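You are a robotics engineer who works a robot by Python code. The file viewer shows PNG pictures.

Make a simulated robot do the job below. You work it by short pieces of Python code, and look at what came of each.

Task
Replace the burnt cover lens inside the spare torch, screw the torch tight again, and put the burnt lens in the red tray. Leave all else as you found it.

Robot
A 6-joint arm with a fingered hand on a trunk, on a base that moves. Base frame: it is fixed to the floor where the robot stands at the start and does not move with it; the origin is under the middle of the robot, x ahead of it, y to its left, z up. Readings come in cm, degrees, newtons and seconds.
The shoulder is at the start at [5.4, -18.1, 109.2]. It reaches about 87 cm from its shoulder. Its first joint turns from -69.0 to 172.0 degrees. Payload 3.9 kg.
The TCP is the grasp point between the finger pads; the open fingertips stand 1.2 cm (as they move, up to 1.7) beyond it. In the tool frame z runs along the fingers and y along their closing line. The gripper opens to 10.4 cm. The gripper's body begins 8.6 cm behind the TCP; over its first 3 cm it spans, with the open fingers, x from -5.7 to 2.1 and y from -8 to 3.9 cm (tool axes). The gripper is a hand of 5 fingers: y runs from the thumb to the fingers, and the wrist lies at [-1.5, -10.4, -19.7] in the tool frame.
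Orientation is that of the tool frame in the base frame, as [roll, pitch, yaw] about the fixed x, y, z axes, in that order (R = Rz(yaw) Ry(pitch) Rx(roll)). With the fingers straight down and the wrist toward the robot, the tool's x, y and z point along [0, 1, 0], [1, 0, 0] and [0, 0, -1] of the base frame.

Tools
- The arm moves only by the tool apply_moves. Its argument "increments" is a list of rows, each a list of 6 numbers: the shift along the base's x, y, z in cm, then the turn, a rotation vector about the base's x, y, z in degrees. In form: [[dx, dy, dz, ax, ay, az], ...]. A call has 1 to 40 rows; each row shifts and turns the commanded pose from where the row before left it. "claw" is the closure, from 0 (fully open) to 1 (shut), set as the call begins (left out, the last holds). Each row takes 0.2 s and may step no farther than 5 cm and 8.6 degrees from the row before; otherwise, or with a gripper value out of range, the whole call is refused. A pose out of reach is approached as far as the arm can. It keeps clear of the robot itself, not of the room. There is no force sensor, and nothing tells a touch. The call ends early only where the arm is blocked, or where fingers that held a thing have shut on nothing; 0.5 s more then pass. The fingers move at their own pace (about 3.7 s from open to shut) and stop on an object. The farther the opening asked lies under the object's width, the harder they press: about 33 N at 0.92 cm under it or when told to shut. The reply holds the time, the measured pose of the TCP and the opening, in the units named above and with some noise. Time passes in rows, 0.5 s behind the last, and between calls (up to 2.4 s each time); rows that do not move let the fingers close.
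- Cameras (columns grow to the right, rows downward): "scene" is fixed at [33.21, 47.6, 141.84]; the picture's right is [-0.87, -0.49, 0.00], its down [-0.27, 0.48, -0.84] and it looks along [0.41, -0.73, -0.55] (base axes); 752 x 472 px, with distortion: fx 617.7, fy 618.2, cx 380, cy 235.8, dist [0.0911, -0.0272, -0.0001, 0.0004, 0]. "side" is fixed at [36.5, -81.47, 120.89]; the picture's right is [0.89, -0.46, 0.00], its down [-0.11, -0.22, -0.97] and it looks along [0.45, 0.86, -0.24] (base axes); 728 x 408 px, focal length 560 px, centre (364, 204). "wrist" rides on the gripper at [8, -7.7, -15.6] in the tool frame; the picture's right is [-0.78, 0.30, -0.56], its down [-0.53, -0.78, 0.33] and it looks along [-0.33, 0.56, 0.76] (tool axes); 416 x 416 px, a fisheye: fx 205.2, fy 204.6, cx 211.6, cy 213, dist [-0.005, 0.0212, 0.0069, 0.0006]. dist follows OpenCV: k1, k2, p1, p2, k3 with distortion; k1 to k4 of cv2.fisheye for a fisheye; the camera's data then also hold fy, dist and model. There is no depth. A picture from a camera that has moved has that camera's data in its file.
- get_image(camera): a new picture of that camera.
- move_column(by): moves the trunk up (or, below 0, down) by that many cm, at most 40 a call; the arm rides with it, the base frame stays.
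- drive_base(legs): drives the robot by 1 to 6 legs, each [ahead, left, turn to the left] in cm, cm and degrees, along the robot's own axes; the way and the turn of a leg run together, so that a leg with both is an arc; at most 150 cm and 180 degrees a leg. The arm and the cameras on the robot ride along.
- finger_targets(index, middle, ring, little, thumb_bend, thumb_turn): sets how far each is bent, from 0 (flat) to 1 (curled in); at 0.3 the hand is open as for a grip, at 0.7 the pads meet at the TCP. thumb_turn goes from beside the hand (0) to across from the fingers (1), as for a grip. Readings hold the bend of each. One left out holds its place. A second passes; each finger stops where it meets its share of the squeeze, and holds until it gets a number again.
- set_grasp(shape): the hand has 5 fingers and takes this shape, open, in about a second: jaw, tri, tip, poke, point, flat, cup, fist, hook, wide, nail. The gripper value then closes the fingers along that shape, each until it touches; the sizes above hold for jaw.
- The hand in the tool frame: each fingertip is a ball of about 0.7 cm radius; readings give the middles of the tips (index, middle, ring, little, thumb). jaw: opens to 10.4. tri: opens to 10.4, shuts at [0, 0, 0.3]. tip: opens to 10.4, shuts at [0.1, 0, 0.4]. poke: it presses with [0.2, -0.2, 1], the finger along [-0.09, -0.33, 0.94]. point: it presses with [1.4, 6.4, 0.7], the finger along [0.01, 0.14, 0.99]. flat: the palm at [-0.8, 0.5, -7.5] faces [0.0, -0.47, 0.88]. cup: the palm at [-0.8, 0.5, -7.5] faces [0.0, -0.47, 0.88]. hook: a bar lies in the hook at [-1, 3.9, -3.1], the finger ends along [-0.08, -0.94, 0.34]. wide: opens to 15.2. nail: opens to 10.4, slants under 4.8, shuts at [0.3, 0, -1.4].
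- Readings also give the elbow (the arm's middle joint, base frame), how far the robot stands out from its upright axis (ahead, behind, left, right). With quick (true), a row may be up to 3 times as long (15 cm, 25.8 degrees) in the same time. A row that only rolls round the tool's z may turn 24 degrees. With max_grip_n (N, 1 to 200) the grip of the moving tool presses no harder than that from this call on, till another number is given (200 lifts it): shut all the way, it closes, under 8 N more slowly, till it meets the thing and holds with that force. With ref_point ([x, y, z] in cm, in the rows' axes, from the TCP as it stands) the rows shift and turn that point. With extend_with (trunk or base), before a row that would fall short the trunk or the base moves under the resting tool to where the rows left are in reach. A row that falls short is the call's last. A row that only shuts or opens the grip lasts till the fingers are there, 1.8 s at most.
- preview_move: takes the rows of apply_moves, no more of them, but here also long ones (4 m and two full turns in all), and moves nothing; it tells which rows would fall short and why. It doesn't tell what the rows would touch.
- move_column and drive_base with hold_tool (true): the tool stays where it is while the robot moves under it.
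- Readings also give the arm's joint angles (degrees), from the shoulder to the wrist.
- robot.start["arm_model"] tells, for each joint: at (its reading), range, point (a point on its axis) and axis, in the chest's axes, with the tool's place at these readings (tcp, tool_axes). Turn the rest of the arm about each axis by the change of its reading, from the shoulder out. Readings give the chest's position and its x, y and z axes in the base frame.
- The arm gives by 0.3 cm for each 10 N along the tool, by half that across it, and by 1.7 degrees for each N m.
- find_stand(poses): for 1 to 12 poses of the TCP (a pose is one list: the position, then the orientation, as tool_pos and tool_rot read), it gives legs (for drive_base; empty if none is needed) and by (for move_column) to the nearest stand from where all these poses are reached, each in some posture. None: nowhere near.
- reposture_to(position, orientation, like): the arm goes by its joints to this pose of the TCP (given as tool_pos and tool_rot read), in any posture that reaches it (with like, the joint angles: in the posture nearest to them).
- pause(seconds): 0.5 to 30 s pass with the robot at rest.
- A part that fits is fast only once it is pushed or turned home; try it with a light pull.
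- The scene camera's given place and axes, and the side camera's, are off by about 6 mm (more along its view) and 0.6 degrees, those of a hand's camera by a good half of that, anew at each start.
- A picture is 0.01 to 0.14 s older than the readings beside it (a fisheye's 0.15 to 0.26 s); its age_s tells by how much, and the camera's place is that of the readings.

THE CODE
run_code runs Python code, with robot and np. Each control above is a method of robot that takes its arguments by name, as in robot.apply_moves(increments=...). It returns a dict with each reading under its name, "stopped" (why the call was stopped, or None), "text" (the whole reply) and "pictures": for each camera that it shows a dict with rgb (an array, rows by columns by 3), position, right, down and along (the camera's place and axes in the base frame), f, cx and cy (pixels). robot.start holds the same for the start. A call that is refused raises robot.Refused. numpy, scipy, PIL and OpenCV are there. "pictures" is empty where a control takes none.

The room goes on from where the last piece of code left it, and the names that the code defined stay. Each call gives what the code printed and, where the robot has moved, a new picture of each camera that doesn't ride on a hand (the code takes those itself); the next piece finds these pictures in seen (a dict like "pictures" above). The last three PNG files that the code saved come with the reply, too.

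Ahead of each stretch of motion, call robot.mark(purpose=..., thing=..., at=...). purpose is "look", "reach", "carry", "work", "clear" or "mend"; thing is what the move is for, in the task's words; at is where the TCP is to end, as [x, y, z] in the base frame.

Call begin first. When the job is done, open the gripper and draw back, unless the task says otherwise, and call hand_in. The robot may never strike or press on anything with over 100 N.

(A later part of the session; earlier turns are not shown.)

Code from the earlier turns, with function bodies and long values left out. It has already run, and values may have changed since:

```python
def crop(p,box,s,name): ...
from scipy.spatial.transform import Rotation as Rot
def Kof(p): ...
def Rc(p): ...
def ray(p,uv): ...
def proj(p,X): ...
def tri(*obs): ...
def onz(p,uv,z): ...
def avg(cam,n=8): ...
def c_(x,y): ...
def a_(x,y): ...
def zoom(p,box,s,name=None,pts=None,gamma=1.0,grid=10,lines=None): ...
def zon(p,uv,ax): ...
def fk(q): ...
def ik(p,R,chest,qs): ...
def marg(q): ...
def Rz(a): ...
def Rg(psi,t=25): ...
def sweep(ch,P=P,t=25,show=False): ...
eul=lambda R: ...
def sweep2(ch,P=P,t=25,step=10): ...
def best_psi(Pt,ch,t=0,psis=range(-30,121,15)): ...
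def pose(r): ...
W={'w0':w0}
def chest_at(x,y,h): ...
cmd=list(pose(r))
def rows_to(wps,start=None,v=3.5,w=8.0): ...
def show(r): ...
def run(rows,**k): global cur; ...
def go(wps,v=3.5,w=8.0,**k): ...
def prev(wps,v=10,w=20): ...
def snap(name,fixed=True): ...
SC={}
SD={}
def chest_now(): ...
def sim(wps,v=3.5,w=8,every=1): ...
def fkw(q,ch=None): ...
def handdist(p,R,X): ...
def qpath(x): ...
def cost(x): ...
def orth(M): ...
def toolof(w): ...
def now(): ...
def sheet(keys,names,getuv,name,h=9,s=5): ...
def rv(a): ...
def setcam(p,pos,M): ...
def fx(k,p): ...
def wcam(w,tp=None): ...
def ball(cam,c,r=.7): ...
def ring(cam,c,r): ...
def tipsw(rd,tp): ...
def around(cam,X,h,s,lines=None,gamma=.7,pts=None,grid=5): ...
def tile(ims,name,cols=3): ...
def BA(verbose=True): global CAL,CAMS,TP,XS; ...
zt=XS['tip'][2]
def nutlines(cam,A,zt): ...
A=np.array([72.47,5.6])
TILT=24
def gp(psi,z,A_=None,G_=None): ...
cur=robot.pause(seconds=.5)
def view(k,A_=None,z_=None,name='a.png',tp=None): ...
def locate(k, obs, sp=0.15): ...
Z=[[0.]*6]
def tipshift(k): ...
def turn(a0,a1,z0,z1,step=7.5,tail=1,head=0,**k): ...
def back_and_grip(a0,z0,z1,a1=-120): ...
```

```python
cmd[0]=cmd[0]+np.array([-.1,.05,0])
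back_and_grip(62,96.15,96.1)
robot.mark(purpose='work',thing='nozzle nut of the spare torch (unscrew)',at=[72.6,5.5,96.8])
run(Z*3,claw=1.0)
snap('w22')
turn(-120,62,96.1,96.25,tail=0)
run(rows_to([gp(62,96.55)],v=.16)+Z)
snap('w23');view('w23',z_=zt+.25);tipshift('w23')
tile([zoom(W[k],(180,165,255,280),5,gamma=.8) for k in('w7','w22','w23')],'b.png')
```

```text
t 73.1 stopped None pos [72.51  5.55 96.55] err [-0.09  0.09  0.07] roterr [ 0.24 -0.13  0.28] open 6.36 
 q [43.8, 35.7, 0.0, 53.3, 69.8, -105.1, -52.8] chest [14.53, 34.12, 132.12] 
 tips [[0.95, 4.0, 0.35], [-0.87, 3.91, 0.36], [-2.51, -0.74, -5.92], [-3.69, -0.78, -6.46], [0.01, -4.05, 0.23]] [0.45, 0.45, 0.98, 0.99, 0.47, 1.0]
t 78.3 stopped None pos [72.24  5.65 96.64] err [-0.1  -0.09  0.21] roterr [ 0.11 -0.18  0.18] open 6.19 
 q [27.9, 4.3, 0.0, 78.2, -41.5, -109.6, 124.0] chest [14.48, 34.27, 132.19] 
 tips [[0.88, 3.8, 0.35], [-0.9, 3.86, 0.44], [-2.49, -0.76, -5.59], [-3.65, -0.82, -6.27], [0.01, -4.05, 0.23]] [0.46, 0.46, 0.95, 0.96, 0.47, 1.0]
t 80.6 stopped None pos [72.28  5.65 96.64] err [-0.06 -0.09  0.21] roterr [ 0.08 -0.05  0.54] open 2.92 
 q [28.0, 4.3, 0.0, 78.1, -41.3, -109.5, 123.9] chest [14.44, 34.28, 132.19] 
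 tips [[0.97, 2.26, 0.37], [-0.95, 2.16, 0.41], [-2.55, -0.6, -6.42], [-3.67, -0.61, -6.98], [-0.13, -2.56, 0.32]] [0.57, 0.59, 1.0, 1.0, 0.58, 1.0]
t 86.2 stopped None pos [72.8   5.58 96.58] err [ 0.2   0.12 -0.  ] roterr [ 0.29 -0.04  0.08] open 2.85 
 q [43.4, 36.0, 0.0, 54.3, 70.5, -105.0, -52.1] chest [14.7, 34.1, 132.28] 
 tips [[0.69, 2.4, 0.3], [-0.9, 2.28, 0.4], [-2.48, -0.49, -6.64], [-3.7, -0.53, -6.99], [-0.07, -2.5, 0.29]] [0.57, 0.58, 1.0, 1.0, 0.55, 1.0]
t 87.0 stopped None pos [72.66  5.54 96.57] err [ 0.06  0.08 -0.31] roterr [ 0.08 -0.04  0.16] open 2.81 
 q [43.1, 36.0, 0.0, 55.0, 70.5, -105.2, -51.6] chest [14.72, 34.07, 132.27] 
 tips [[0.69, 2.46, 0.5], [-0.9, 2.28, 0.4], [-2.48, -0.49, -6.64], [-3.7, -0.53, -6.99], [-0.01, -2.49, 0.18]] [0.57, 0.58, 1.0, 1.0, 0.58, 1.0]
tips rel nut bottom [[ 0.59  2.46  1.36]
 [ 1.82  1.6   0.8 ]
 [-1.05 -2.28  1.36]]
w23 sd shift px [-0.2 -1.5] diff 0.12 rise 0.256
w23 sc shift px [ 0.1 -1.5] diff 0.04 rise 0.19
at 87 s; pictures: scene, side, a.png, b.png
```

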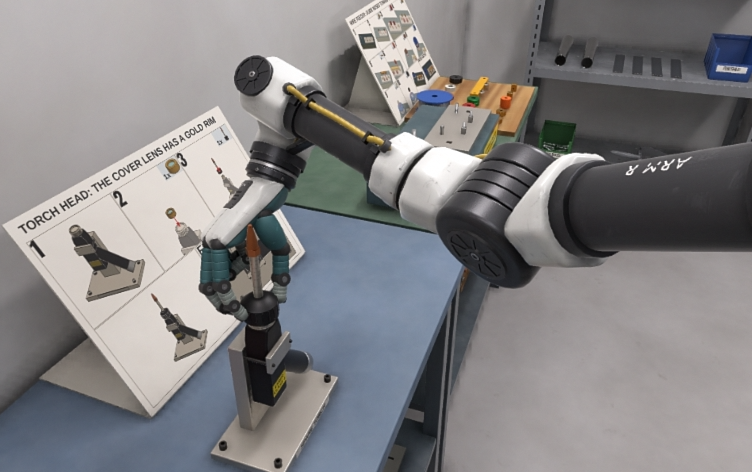

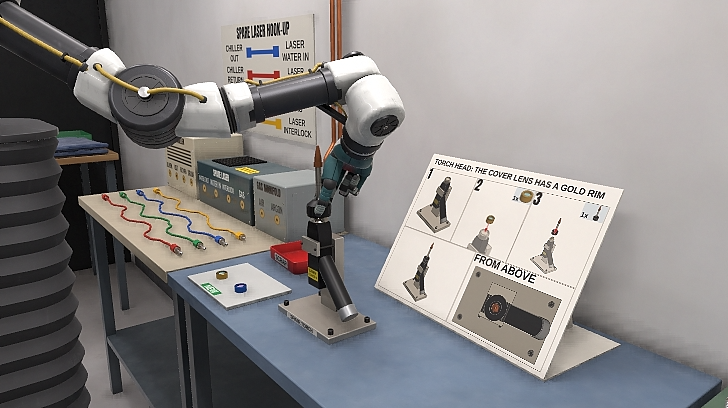

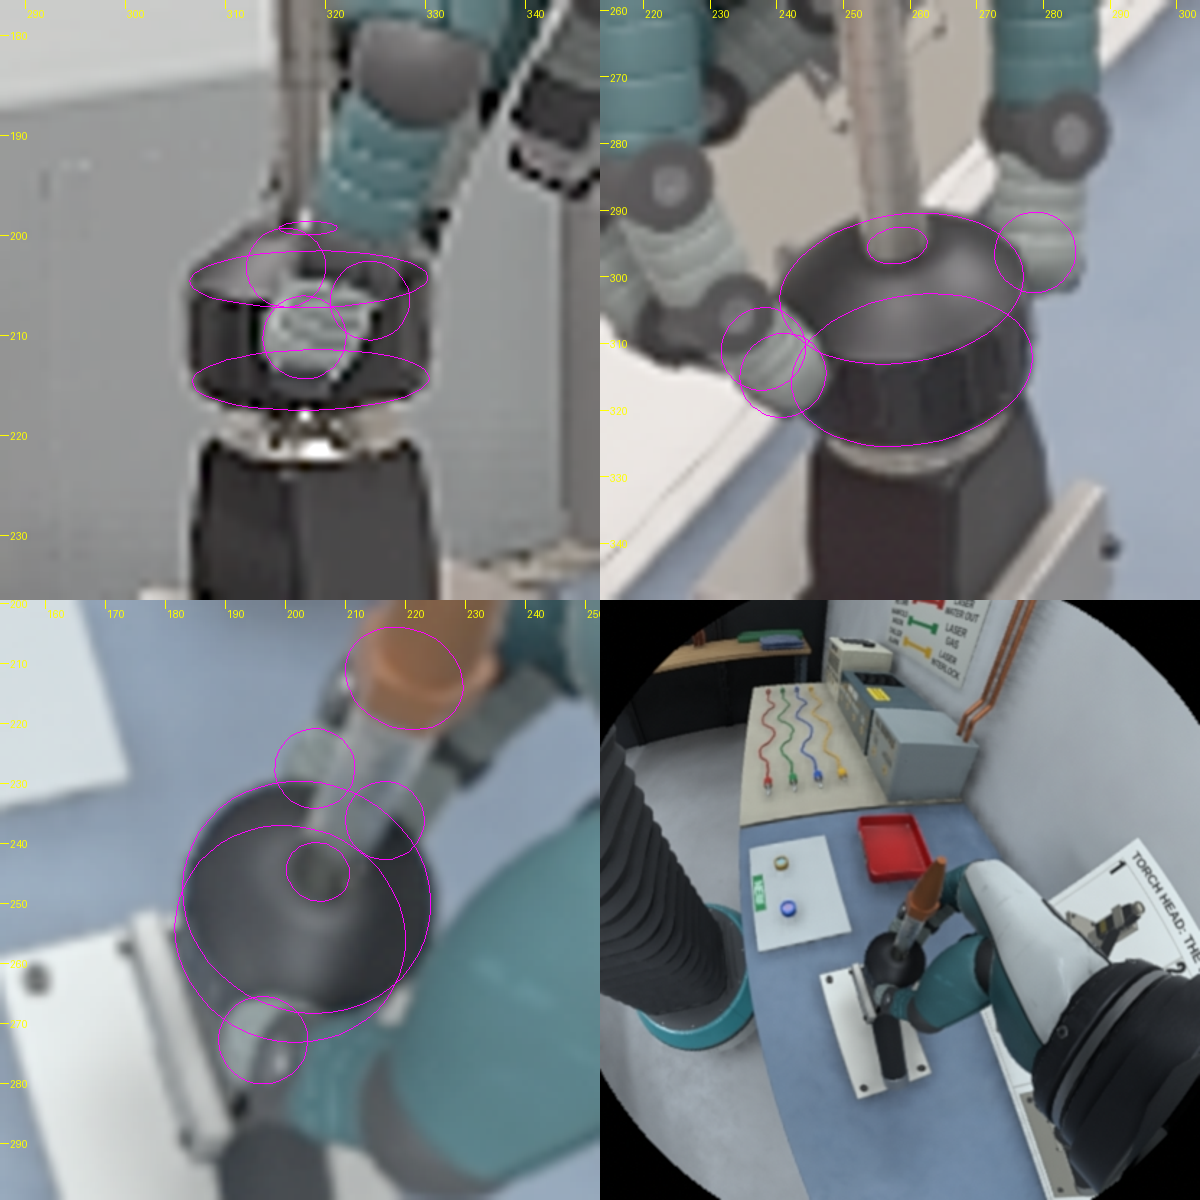

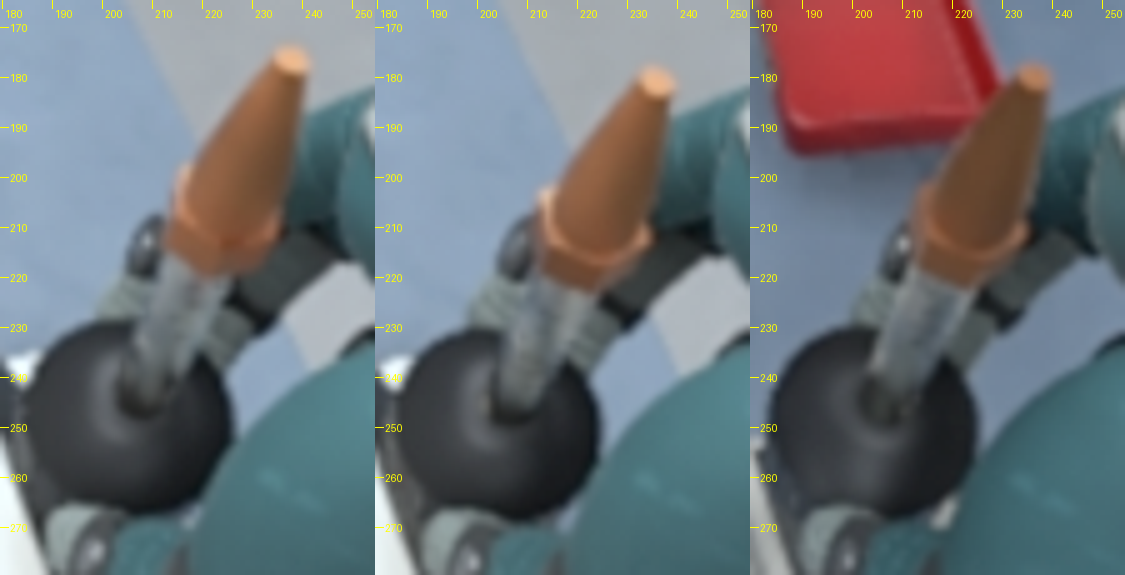

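```python
back_and_grip(62,96.2,96.08)
robot.mark(purpose='work',thing='nozzle nut of the spare torch (unscrew)',at=[72.6,5.5,96.8])
run(Z*3,claw=1.0)
snap('w24')
turn(-120,62,96.08,96.25,tail=0)
run(rows_to([gp(62,96.55)],v=.16)+Z)
snap('w25');view('w25',z_=zt+.3);tipshift('w25')
tile([zoom(W[k],(180,165,255,280),5,gamma=.8) for k in('w7','w24','w25')],'b.png')
```

```text
t 88.1 stopped None pos [72.49  5.48 96.72] err [-0.11  0.02  0.19] roterr [0.13 0.05 0.16] open 6.24 
 q [43.8, 35.8, 0.0, 53.8, 70.0, -105.3, -52.3] chest [14.59, 34.21, 132.3] 
 tips [[0.84, 3.84, 0.43], [-0.84, 3.99, 0.35], [-2.47, -0.66, -6.07], [-3.52, -0.75, -6.56], [0.01, -4.02, 0.28]] [0.45, 0.45, 0.98, 0.99, 0.48, 1.0]
t 94.1 stopped None pos [72.28  5.71 96.46] err [-0.06 -0.03  0.05] roterr [ 0.11 -0.18  0.58] open 6.22 
 q [27.7, 4.2, 0.0, 78.3, -41.4, -109.3, 124.0] chest [14.42, 34.34, 132.21] 
 tips [[0.87, 4.0, 0.44], [-0.88, 3.89, 0.38], [-2.54, -0.63, -5.61], [-3.69, -0.79, -6.2], [-0.04, -3.85, 0.29]] [0.46, 0.46, 0.95, 0.96, 0.47, 1.0]
t 96.4 stopped None pos [72.18  5.81 96.39] err [-0.16  0.07 -0.02] roterr [ 0.29 -0.05  0.62] open 2.8 
 q [27.7, 4.3, 0.0, 78.4, -41.2, -109.4, 123.9] chest [14.39, 34.36, 132.21] 
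 tips [[0.96, 2.21, 0.39], [-0.81, 2.18, 0.36], [-2.52, -0.58, -6.42], [-3.59, -0.72, -6.9], [0.07, -2.67, 0.28]] [0.58, 0.59, 1.0, 1.0, 0.55, 1.0]
t 102.0 stopped None pos [72.73  5.62 96.49] err [ 0.13  0.16 -0.09] roterr [ 0.16 -0.09  0.02] open 2.71 
 q [43.8, 35.8, 0.0, 53.5, 70.0, -105.0, -52.6] chest [14.59, 34.28, 132.28] 
 tips [[0.81, 2.35, 0.4], [-0.86, 2.21, 0.37], [-2.47, -0.35, -6.57], [-3.68, -0.51, -7.08], [-0.03, -2.62, 0.34]] [0.57, 0.58, 1.0, 1.0, 0.57, 1.0]
t 102.7 stopped None pos [72.72  5.61 96.52] err [ 0.12  0.15 -0.36] roterr [0.13 0.05 0.06] open 2.7 
 q [43.5, 35.9, 0.0, 54.1, 70.2, -105.1, -52.1] chest [14.9, 34.15, 132.31] 
 tips [[0.81, 2.35, 0.4], [-0.86, 2.21, 0.37], [-2.47, -0.35, -6.57], [-3.68, -0.51, -7.08], [-0.1, -2.55, 0.26]] [0.57, 0.58, 1.0, 1.0, 0.58, 1.0]
tips rel nut bottom [[ 0.55  2.4   1.4 ]
 [ 1.84  1.56  0.74]
 [-0.96 -2.35  1.14]]
w25 sd shift px [-0.1 -1.8] diff 0.14 rise 0.307
w25 sc shift px [ 0.  -1.8] diff 0.03 rise 0.229
at 103 s; pictures: scene, side, a.png, b.png
```

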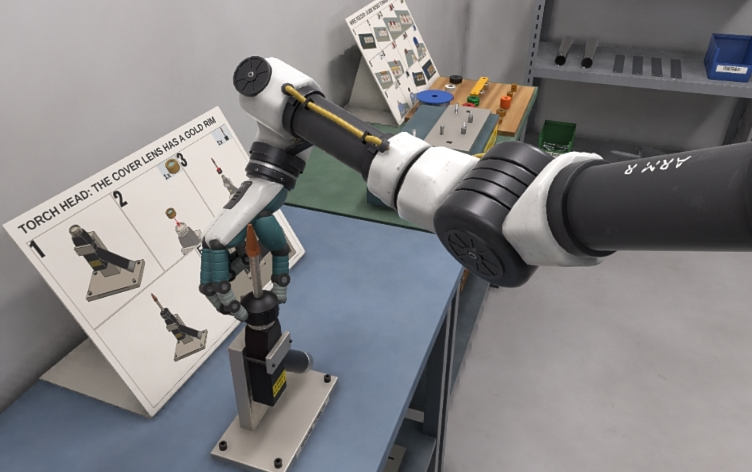

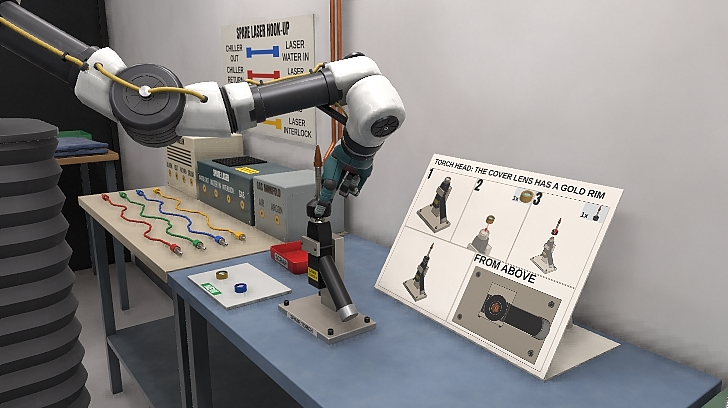

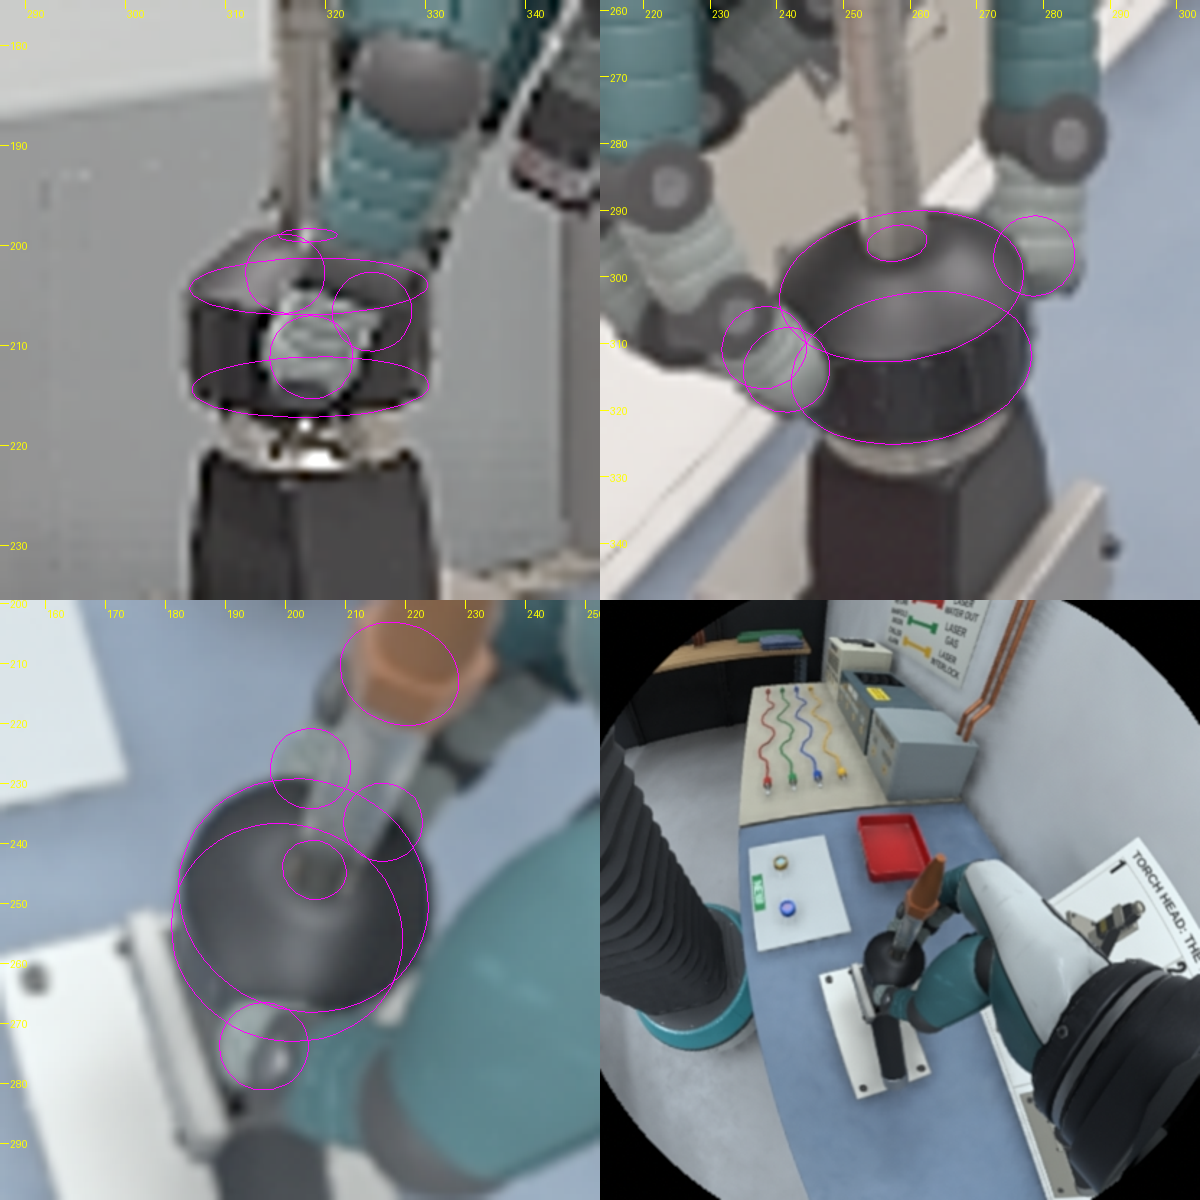

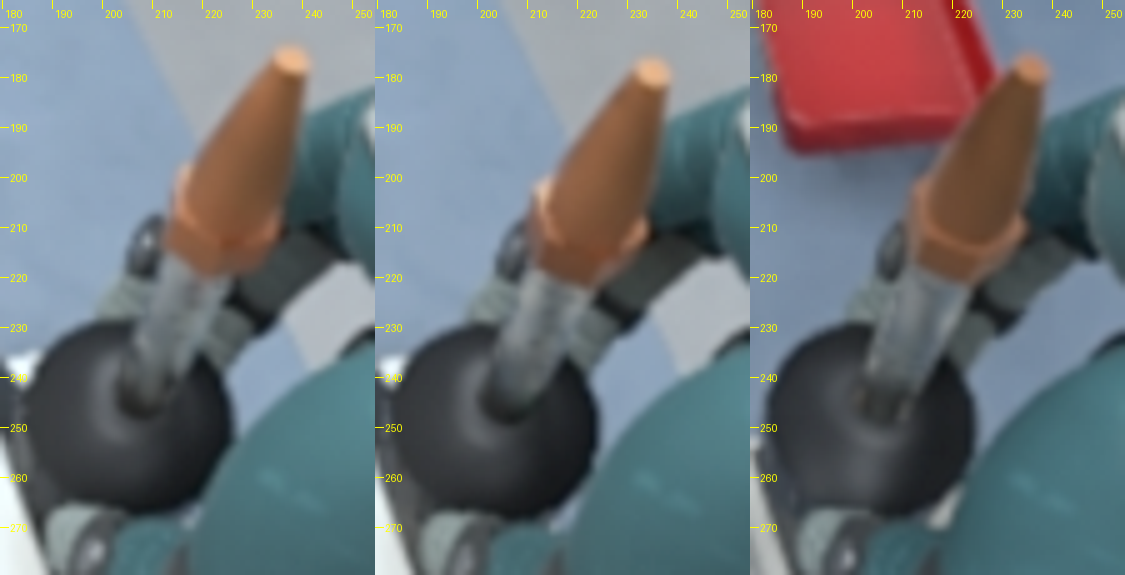

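```python
back_and_grip(62,96.22,96.13)
robot.mark(purpose='work',thing='nozzle nut of the spare torch (unscrew)',at=[72.6,5.5,96.9])
run(Z*3,claw=1.0)
snap('w26')
turn(-120,62,96.13,96.3,tail=0)
run(rows_to([gp(62,96.6)],v=.16)+Z)
snap('w27');view('w27',z_=zt+.35);tipshift('w27')
tile([zoom(W[k],(180,165,255,280),5,gamma=.8) for k in('w7','w26','w27')],'b.png')
```

```text
t 104.6 stopped None pos [72.64  5.45 96.6 ] err [ 0.04 -0.01  0.05] roterr [0.09 0.18 0.2 ] open 6.17 
 q [44.1, 35.7, 0.0, 53.2, 69.7, -105.3, -52.5] chest [14.51, 34.15, 132.26] 
 tips [[0.85, 3.86, 0.41], [-0.9, 3.93, 0.37], [-2.45, -0.7, -5.53], [-3.67, -0.94, -6.19], [0.01, -3.84, 0.2]] [0.46, 0.46, 0.95, 0.96, 0.47, 1.0]
t 110.0 stopped None pos [72.16  5.91 96.58] err [-0.18  0.17  0.12] roterr [-0.02 -0.22  0.24] open 6.16 
 q [27.8, 4.1, 0.0, 78.4, -41.7, -109.5, 124.1] chest [14.43, 34.24, 132.27] 
 tips [[0.85, 3.86, 0.41], [-0.9, 3.93, 0.37], [-2.51, -0.69, -5.54], [-3.67, -0.94, -6.19], [0.01, -3.84, 0.2]] [0.46, 0.46, 0.95, 0.96, 0.48, 1.0]
t 112.2 stopped None pos [72.15  5.89 96.55] err [-0.19  0.15  0.09] roterr [-0.04 -0.44  0.48] open 3.11 
 q [27.8, 4.1, 0.0, 78.5, -41.7, -109.5, 124.0] chest [14.43, 34.23, 132.27] 
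 tips [[0.94, 2.46, 0.39], [-1.04, 2.21, 0.5], [-2.53, -0.68, -6.31], [-3.66, -0.76, -6.77], [-0.1, -2.56, 0.31]] [0.57, 0.59, 1.0, 1.0, 0.56, 1.0]
t 117.8 stopped None pos [72.85  5.57 96.65] err [0.25 0.11 0.02] roterr [ 0.37 -0.08  0.14] open 2.7 
 q [43.8, 35.9, 0.0, 53.9, 70.2, -105.2, -52.1] chest [14.76, 34.21, 132.16] 
 tips [[0.94, 2.45, 0.4], [-0.82, 2.31, 0.36], [-2.52, -0.4, -6.55], [-3.74, -0.64, -7.06], [-0.01, -2.43, 0.3]] [0.57, 0.58, 1.0, 1.0, 0.56, 1.0]
t 118.7 stopped None pos [72.85  5.59 96.7 ] err [ 0.25  0.13 -0.23] roterr [ 0.15 -0.3   0.38] open 2.69 
 q [43.4, 36.0, 0.0, 54.9, 70.4, -105.3, -51.9] chest [14.95, 34.06, 132.22] 
 tips [[0.94, 2.45, 0.4], [-0.82, 2.31, 0.36], [-2.52, -0.4, -6.55], [-3.74, -0.64, -7.06], [-0.01, -2.43, 0.3]] [0.57, 0.58, 1.0, 1.0, 0.57, 1.0]
tips rel nut bottom [[ 0.61  2.41  1.6 ]
 [ 1.99  1.53  0.93]
 [-0.85 -2.34  1.3 ]]
w27 sd shift px [-0.3 -2.2] diff 0.14 rise 0.375
w27 sc shift px [ 0.  -2.1] diff 0.03 rise 0.267
at 119 s; pictures: scene, side, a.png, b.png
```

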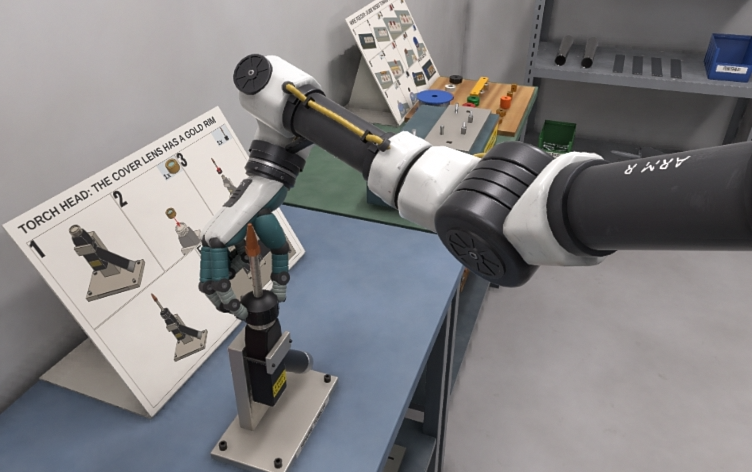

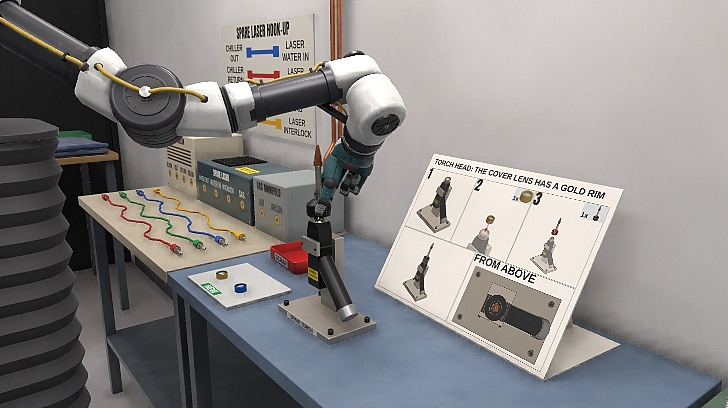

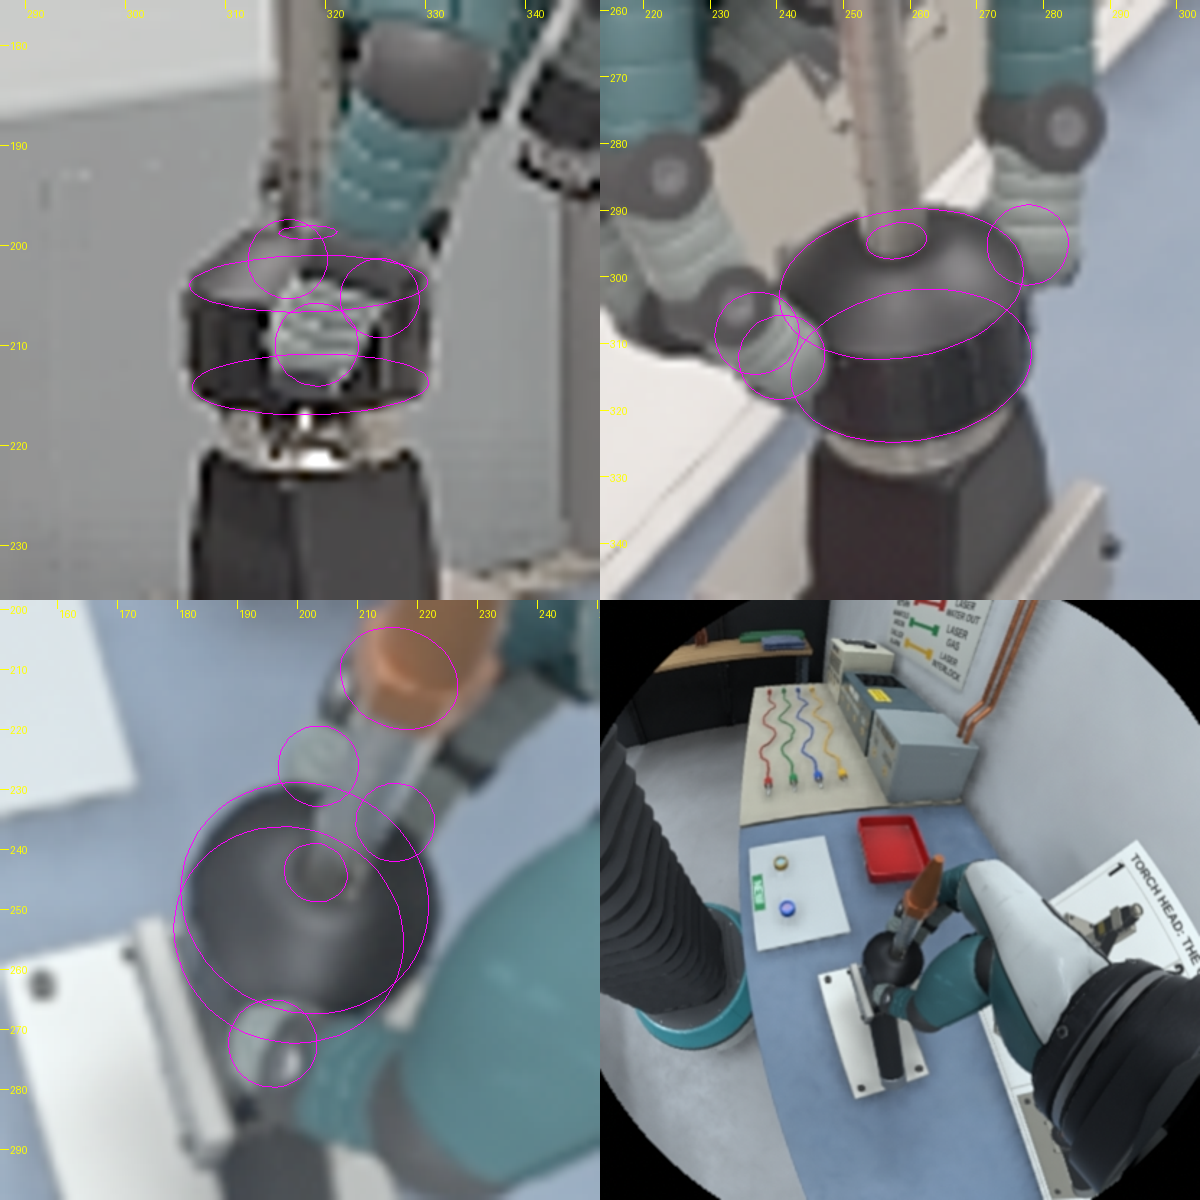

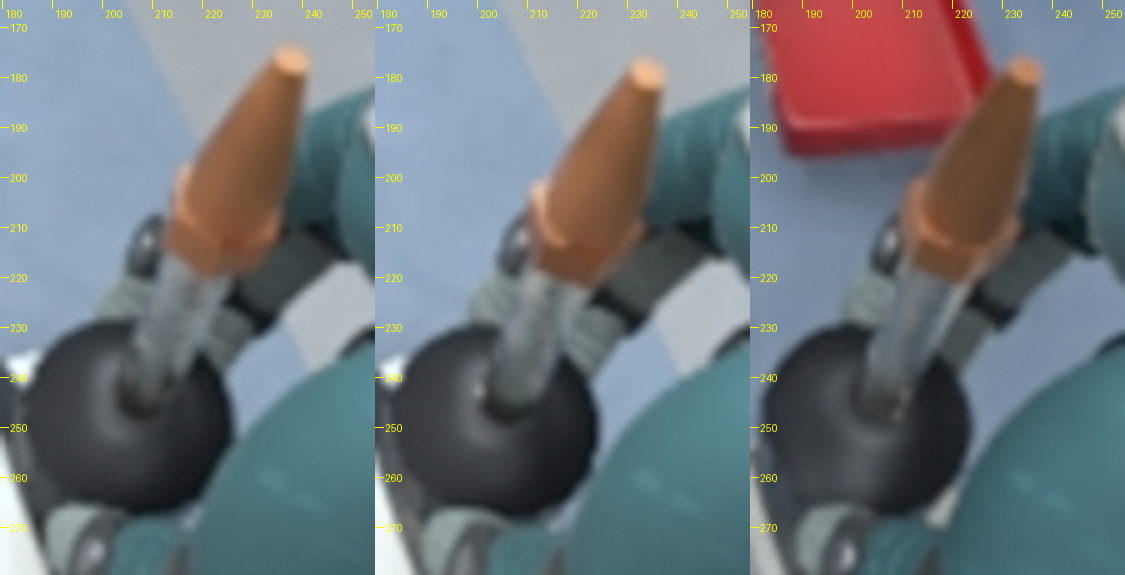

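```python
cmd[0]=cmd[0]+np.array([-.06,.08,0])
back_and_grip(62,96.27,96.16)
robot.mark(purpose='work',thing='nozzle nut of the spare torch (unscrew)',at=[72.6,5.5,97.0])
run(Z*3,claw=1.0)
snap('w28')
turn(-120,62,96.16,96.33,tail=0)
run(rows_to([gp(62,96.63)],v=.16)+Z)
snap('w29');view('w29',z_=zt+.4);tipshift('w29')
tile([zoom(W[k],(180,165,255,280),5,gamma=.8) for k in('w7','w28','w29')],'b.png')
```

```text
t 120.3 stopped None pos [72.61  5.32 96.98] err [ 0.01 -0.14  0.38] roterr [0.13 0.05 0.46] open 6.16 
 q [44.3, 35.8, 0.0, 53.4, 69.7, -105.8, -52.5] chest [14.59, 34.1, 132.24] 
 tips [[0.95, 3.82, 0.31], [-0.99, 3.79, 0.39], [-2.53, -0.69, -5.52], [-3.72, -0.76, -6.28], [-0.05, -4.04, 0.31]] [0.46, 0.46, 0.95, 0.97, 0.47, 1.0]
t 126.2 stopped None pos [72.32  5.82 96.87] err [-0.02  0.08  0.38] roterr [-0.15 -0.26  0.6 ] open 6.16 
 q [27.9, 4.2, 0.0, 78.6, -41.7, -109.5, 123.6] chest [14.43, 34.24, 132.3] 
 tips [[0.95, 3.82, 0.31], [-0.99, 3.79, 0.39], [-2.53, -0.69, -5.52], [-3.72, -0.76, -6.28], [-0.05, -4.04, 0.31]] [0.46, 0.46, 0.95, 0.96, 0.47, 1.0]
t 128.6 stopped None pos [72.34  5.82 96.84] err [-0.    0.08  0.35] roterr [-0.1  -0.17  0.7 ] open 2.97 
 q [28.0, 4.3, 0.0, 78.5, -41.6, -109.5, 123.6] chest [14.43, 34.28, 132.31] 
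 tips [[0.91, 2.35, 0.37], [-0.86, 2.34, 0.38], [-2.48, -0.6, -6.42], [-3.61, -0.71, -7.01], [0.03, -2.54, 0.27]] [0.58, 0.58, 1.0, 1.0, 0.55, 1.0]
t 134.2 stopped None pos [72.66  5.35 96.88] err [ 0.06 -0.11  0.22] roterr [0.3  0.18 0.12] open 2.71 
 q [44.2, 36.0, 0.0, 53.6, 70.3, -105.6, -52.0] chest [14.6, 34.03, 132.35] 
 tips [[0.81, 2.46, 0.41], [-0.77, 2.33, 0.45], [-2.55, -0.35, -6.56], [-3.75, -0.47, -7.1], [-0.1, -2.46, 0.34]] [0.57, 0.58, 1.0, 1.0, 0.58, 1.0]
t 134.8 stopped None pos [72.67  5.38 97.  ] err [ 0.07 -0.08  0.04] roterr [0.25 0.09 0.72] open 2.71 
 q [44.3, 36.0, 0.0, 53.8, 70.3, -106.0, -52.2] chest [14.63, 33.99, 132.35] 
 tips [[1.0, 2.34, 0.39], [-0.77, 2.33, 0.45], [-2.55, -0.35, -6.56], [-3.75, -0.47, -7.1], [0.07, -2.56, 0.31]] [0.57, 0.58, 1.0, 1.0, 0.55, 1.0]
tips rel nut bottom [[ 0.27  2.31  2.09]
 [ 1.68  1.57  1.31]
 [-1.19 -2.45  1.76]]
w29 sd shift px [ 0.4 -4.3] diff 0.1 rise 0.733
w29 sc shift px [-0.1 -6. ] diff 0.03 rise 0.762
at 135 s; pictures: scene, side, a.png, b.png
```

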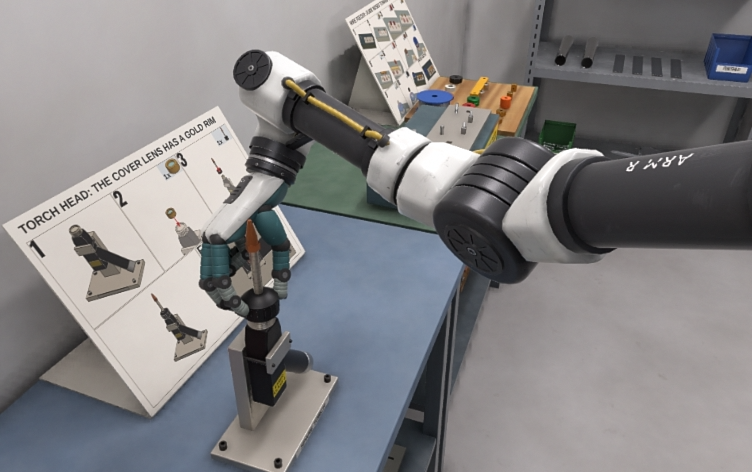

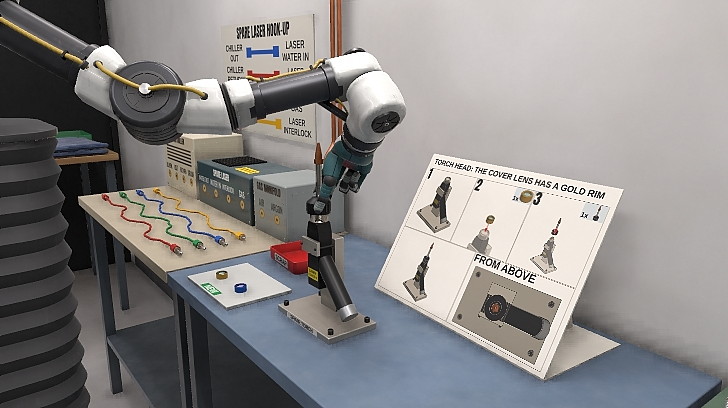

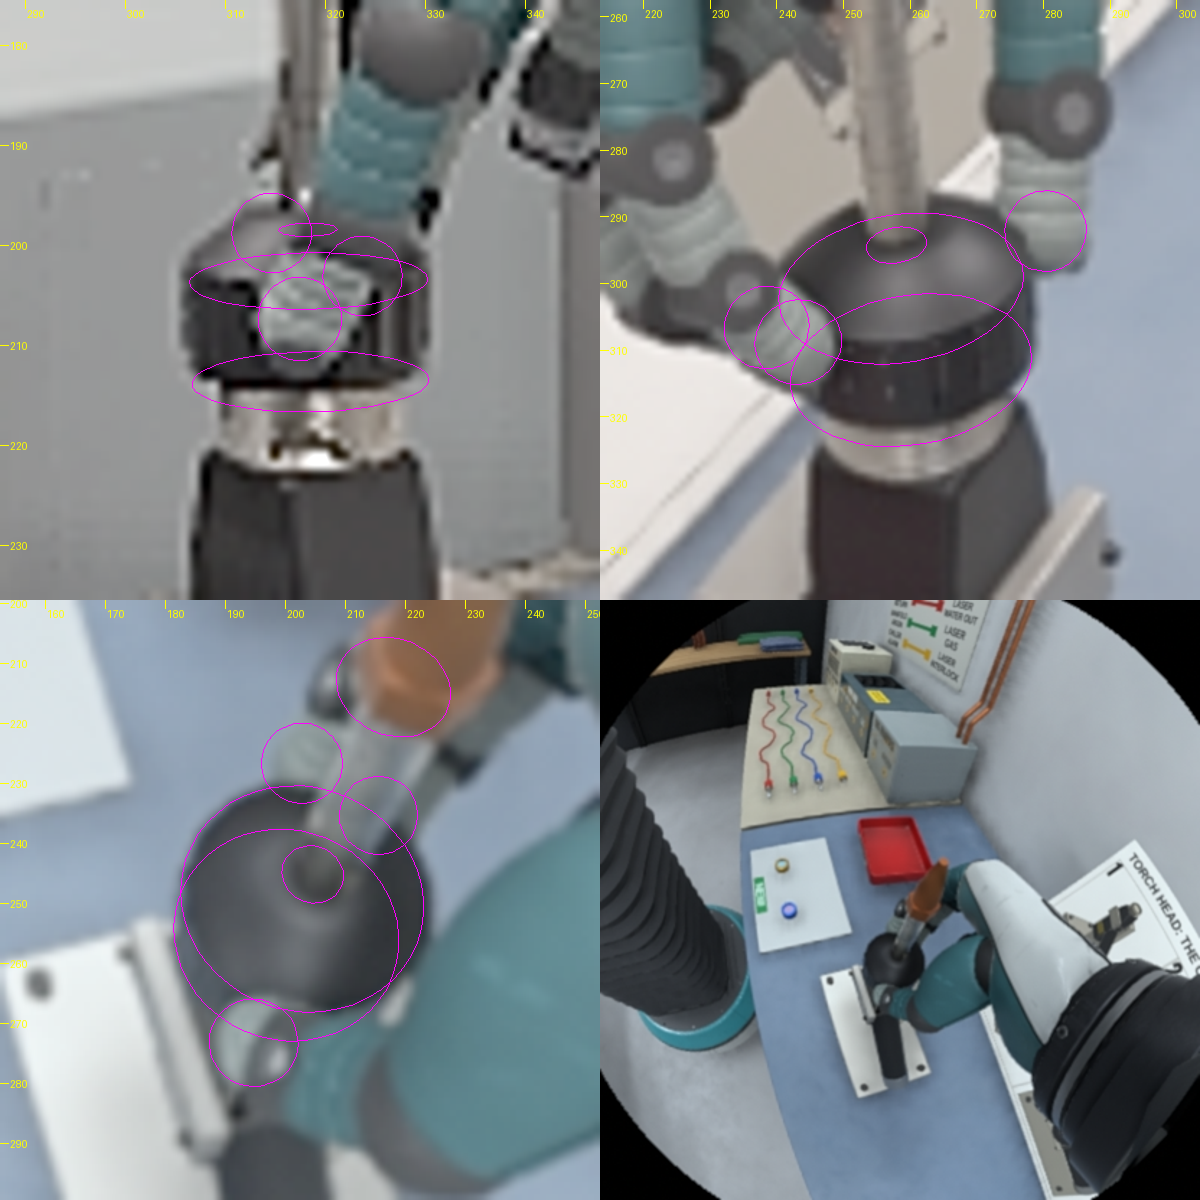

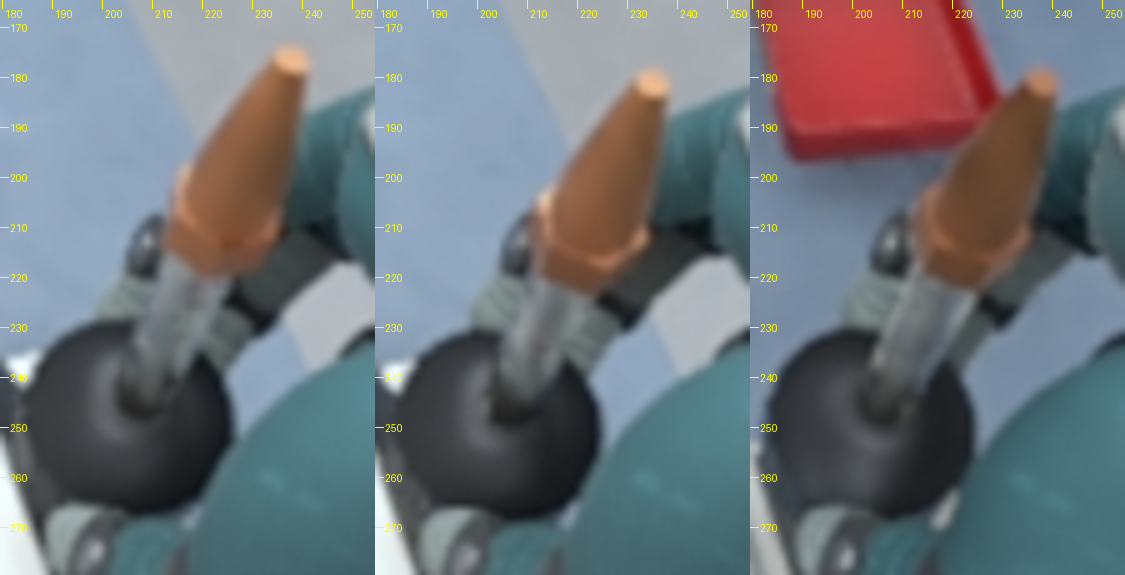

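```python
robot.mark(purpose='carry',thing='nozzle nut of the spare torch',at=[68,-12,77.8])
run(rows_to([gp(62,97.5)],v=.22)+[[0,0,.45,0,0,0]]*4+Z)
snap('w30');view('w30',z_=zt+3.4);tipshift('w30')
tile([zoom(W[k],(180,165,255,280),5,gamma=.8) for k in('w28','w29','w30')],'b.png')
```

```text
t 137.3 stopped None pos [72.54  5.6  99.93] err [-0.06  0.14  0.3 ] roterr [0.43 0.23 0.78] open 2.71 
 q [44.1, 37.4, 0.0, 58.7, 72.8, -108.4, -47.7] chest [14.57, 34.2, 132.25] 
 tips [[1.0, 2.34, 0.39], [-0.84, 2.21, 0.44], [-2.55, -0.35, -6.56], [-3.75, -0.47, -7.1], [0.08, -2.49, 0.28]] [0.57, 0.58, 1.0, 1.0, 0.55, 1.0]
tips rel nut bottom [[ 0.05  2.33  1.79]
 [ 1.47  1.46  0.99]
 [-1.38 -2.37  1.5 ]]
w30 sd shift px [ -0.5 -20. ] diff 0.21 rise 3.41
w30 sc shift px [ -1.2 -20. ] diff 0.5 rise 2.539
at 137 s; pictures: scene, side, a.png, b.png
```

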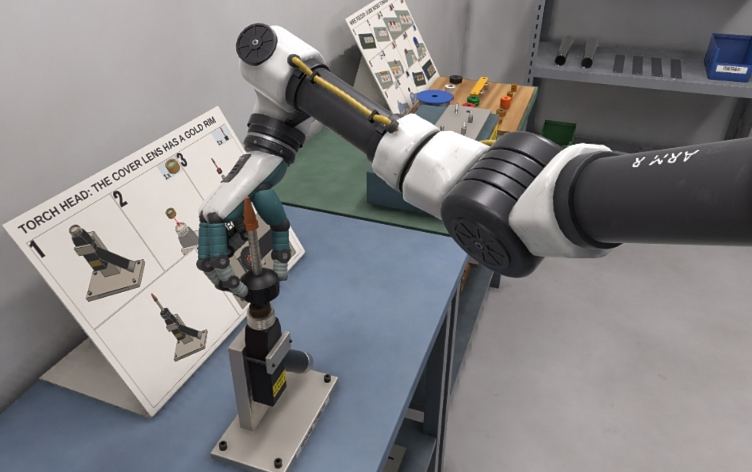

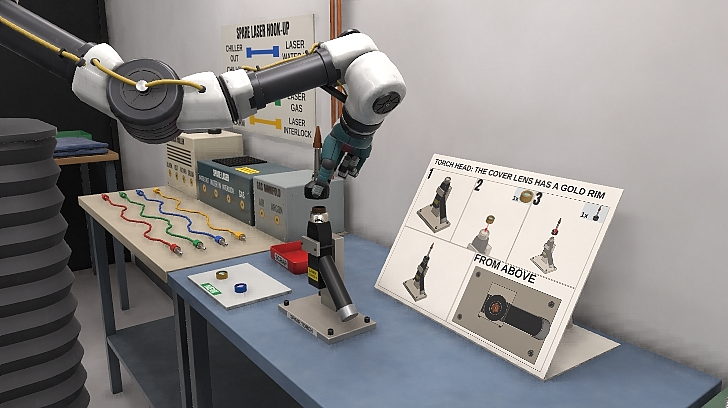

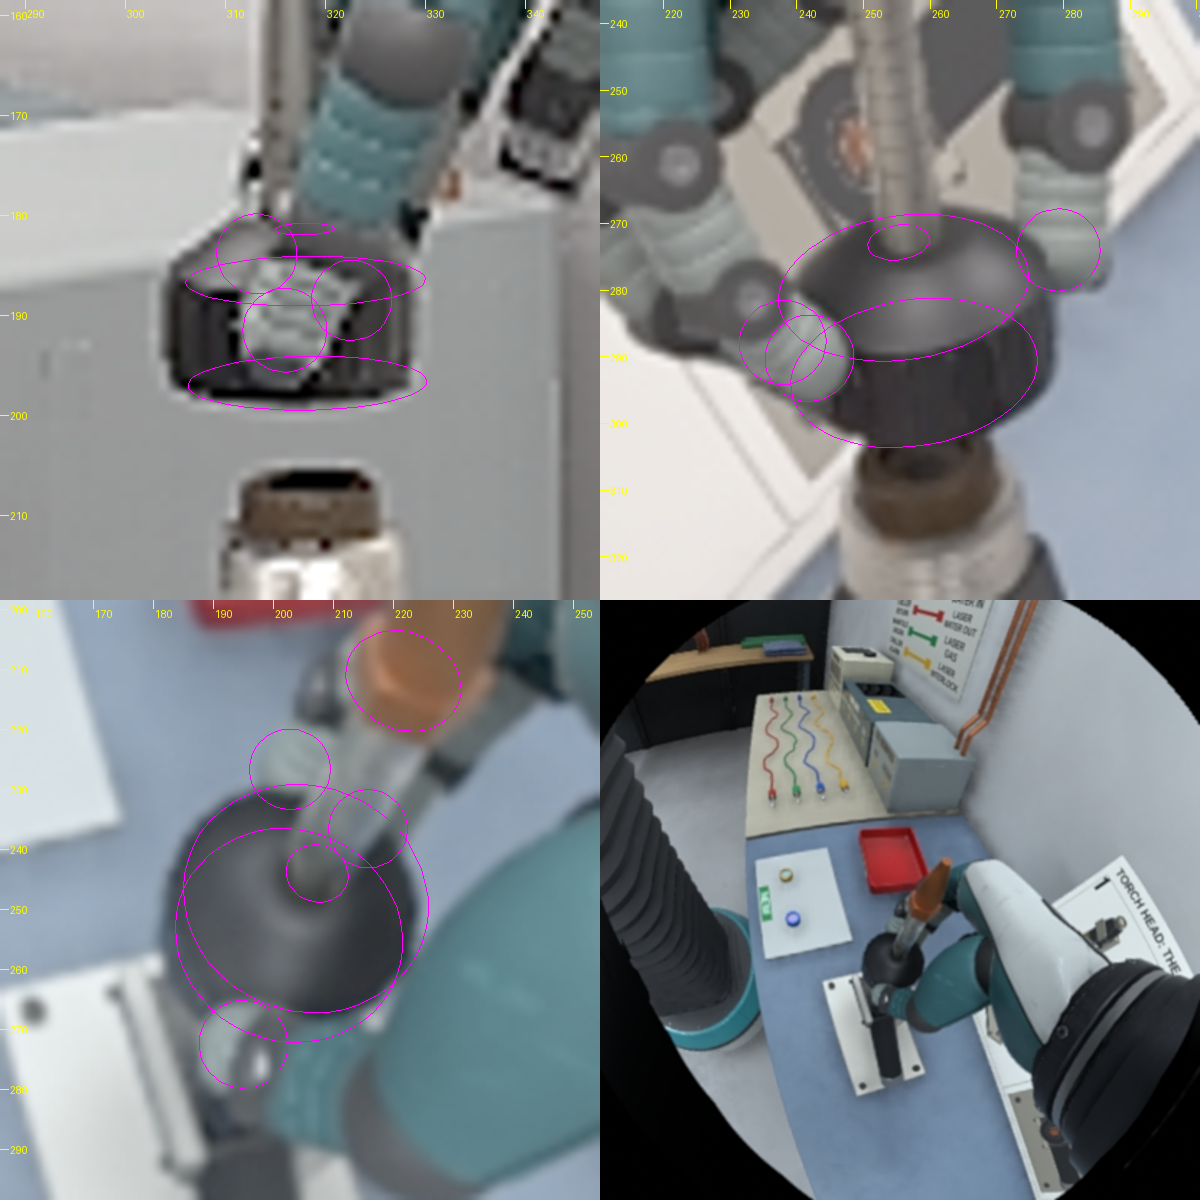

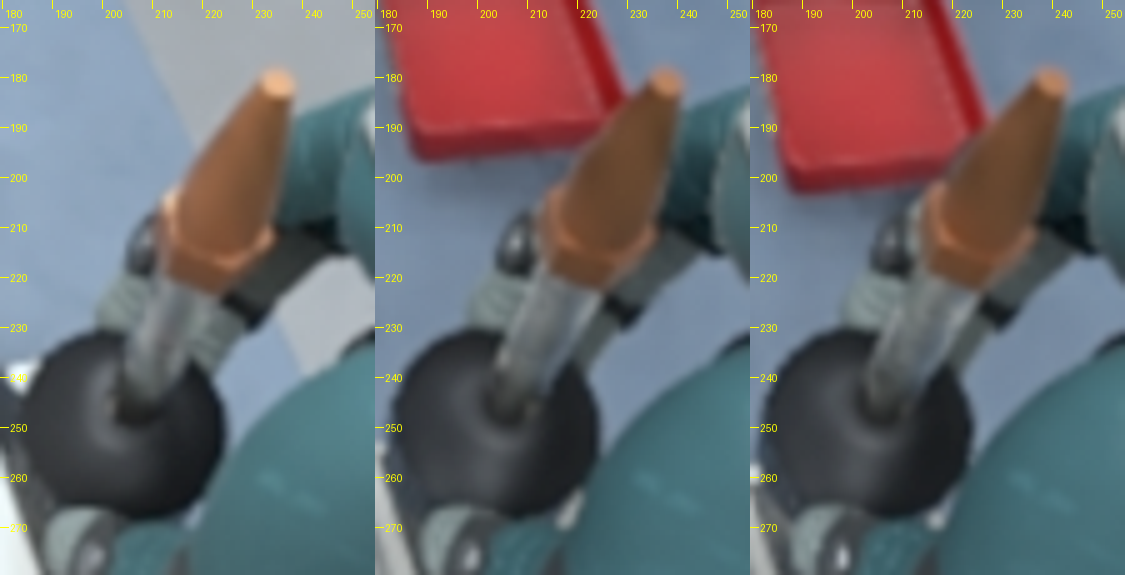

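```python
k='w30';c=wcam(W[k]);csd=fx('sd',SD[k]);csc=fx('sc',SC[k])
tile([around(x,[*A,zt+3.45],12,16,gamma=.8) for x in(csd,csc,c)],'a.png')
cen=np.r_[A,zt+3.4-11.2]
B,e=tri((csd,proj(csd,cen)[0]+[-2,-.3]),(csc,proj(csc,cen)[0]+[2.2,-.7]),(c,proj(c,cen)[0]+[-2.3,.9]));print(B,e)
tipw=zon(c,(239.8,180.6),A)
o,d=ray(c,(239.8,180.6));ts=np.linspace(5,15,2001);T=o+ts[np.argmin(abs(np.linalg.norm(o+ts[:,None]*d-B,axis=1)-11.2))]*d
print('tip',T,'tilt',np.degrees((T-B)[:2]/11.2))
tile([around(x,T,12,16,gamma=.8,pts=proj(x,T)) for x in(csd,csc,c)],'a.png')
p,R=toolof(W[k]);p1,R1=pose(cur);p=(p+p1)/2;R=orth(R+R1);print(p-cmd[0],Rot.from_matrix(R@cmd[1].T).as_rotvec(degrees=True))
NB=R.T@(B-p);NU=R.T@(T-B)/11.2;print(NB,NU,np.degrees(np.arctan2(NU[0],-NU[2])))
cmd=[p,R]
def align(u,R): 
    w=R@u;a=np.cross(w,[0,0,1]);return Rot.from_rotvec(a/np.linalg.norm(a)*np.arcsin(np.linalg.norm(a))).as_matrix()@R
PK=np.array([68.5,-12.5])
Rp=align(NU,Rg(-35,TILT))
def nutpose(xy,zb,R): return np.r_[xy,zb+.88]-R@NB,R
wps=[nutpose([70.5,-2],98.3,align(NU,Rg(25,TILT))),nutpose([69,-9.5],94,align(NU,Rg(-5,TILT))),nutpose(PK,86,align(NU,Rg(-27,TILT))),nutpose(PK,77.2,Rp)]
sim(wps,v=2.5,w=7,every=2)
```

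```text
[72.16  5.52 99.09] [0.09, 0.05, 0.05]
tip [ 72.57   5.34 110.28] tilt [ 2.1  -0.89]
[-0.13  0.02  0.24] [0.34 0.17 0.74]
[-0.05 -0.11  0.84] [ 0.38  0.01 -0.93] 22.032194336419124
1 [72.18  4.2  99.9 ] [  40.   41.    0.   62.   76. -104.  -43.] 0.0 marg 11.4
3 [71.59  1.64 99.93] [ 30.  49.   0.  72.  84. -92. -32.] 0.0 marg 23.2
5 [71.   -0.92 99.97] [ 18.  57.   0.  80.  90. -77. -21.] 0.0 marg 37.9
7 [70.39 -3.71 99.12] [  5.  66.   0.  85.  94. -61. -11.] 0.0 marg 54.4
9 [69.74 -6.74 97.4 ] [ -8.  74.   0.  88.  97. -44.  -1.] 0.0 marg 56.0
11 [69.09 -9.77 95.68] [-22.  82.   0.  90.  97. -26.  13.] 0.0 marg 43.7
13 [ 68.78 -11.28  91.68] [-21.  71.   0.  89.  70. -26.  35.] 0.0 marg 45.4
15 [ 68.48 -12.79  87.68] [-17.  60.   0.  85.  50. -29.  49.] 0.0 marg 49.4
17 [ 68.46 -12.78  83.28] [-11.  50.   0.  79.  43. -30.  47.] 0.0 marg 55.4
19 [ 68.44 -12.78  78.88] [ -5.  43.   0.  70.  37. -28.  46.] 0.0 marg 60.8
at 137 s; pictures: a.png
```

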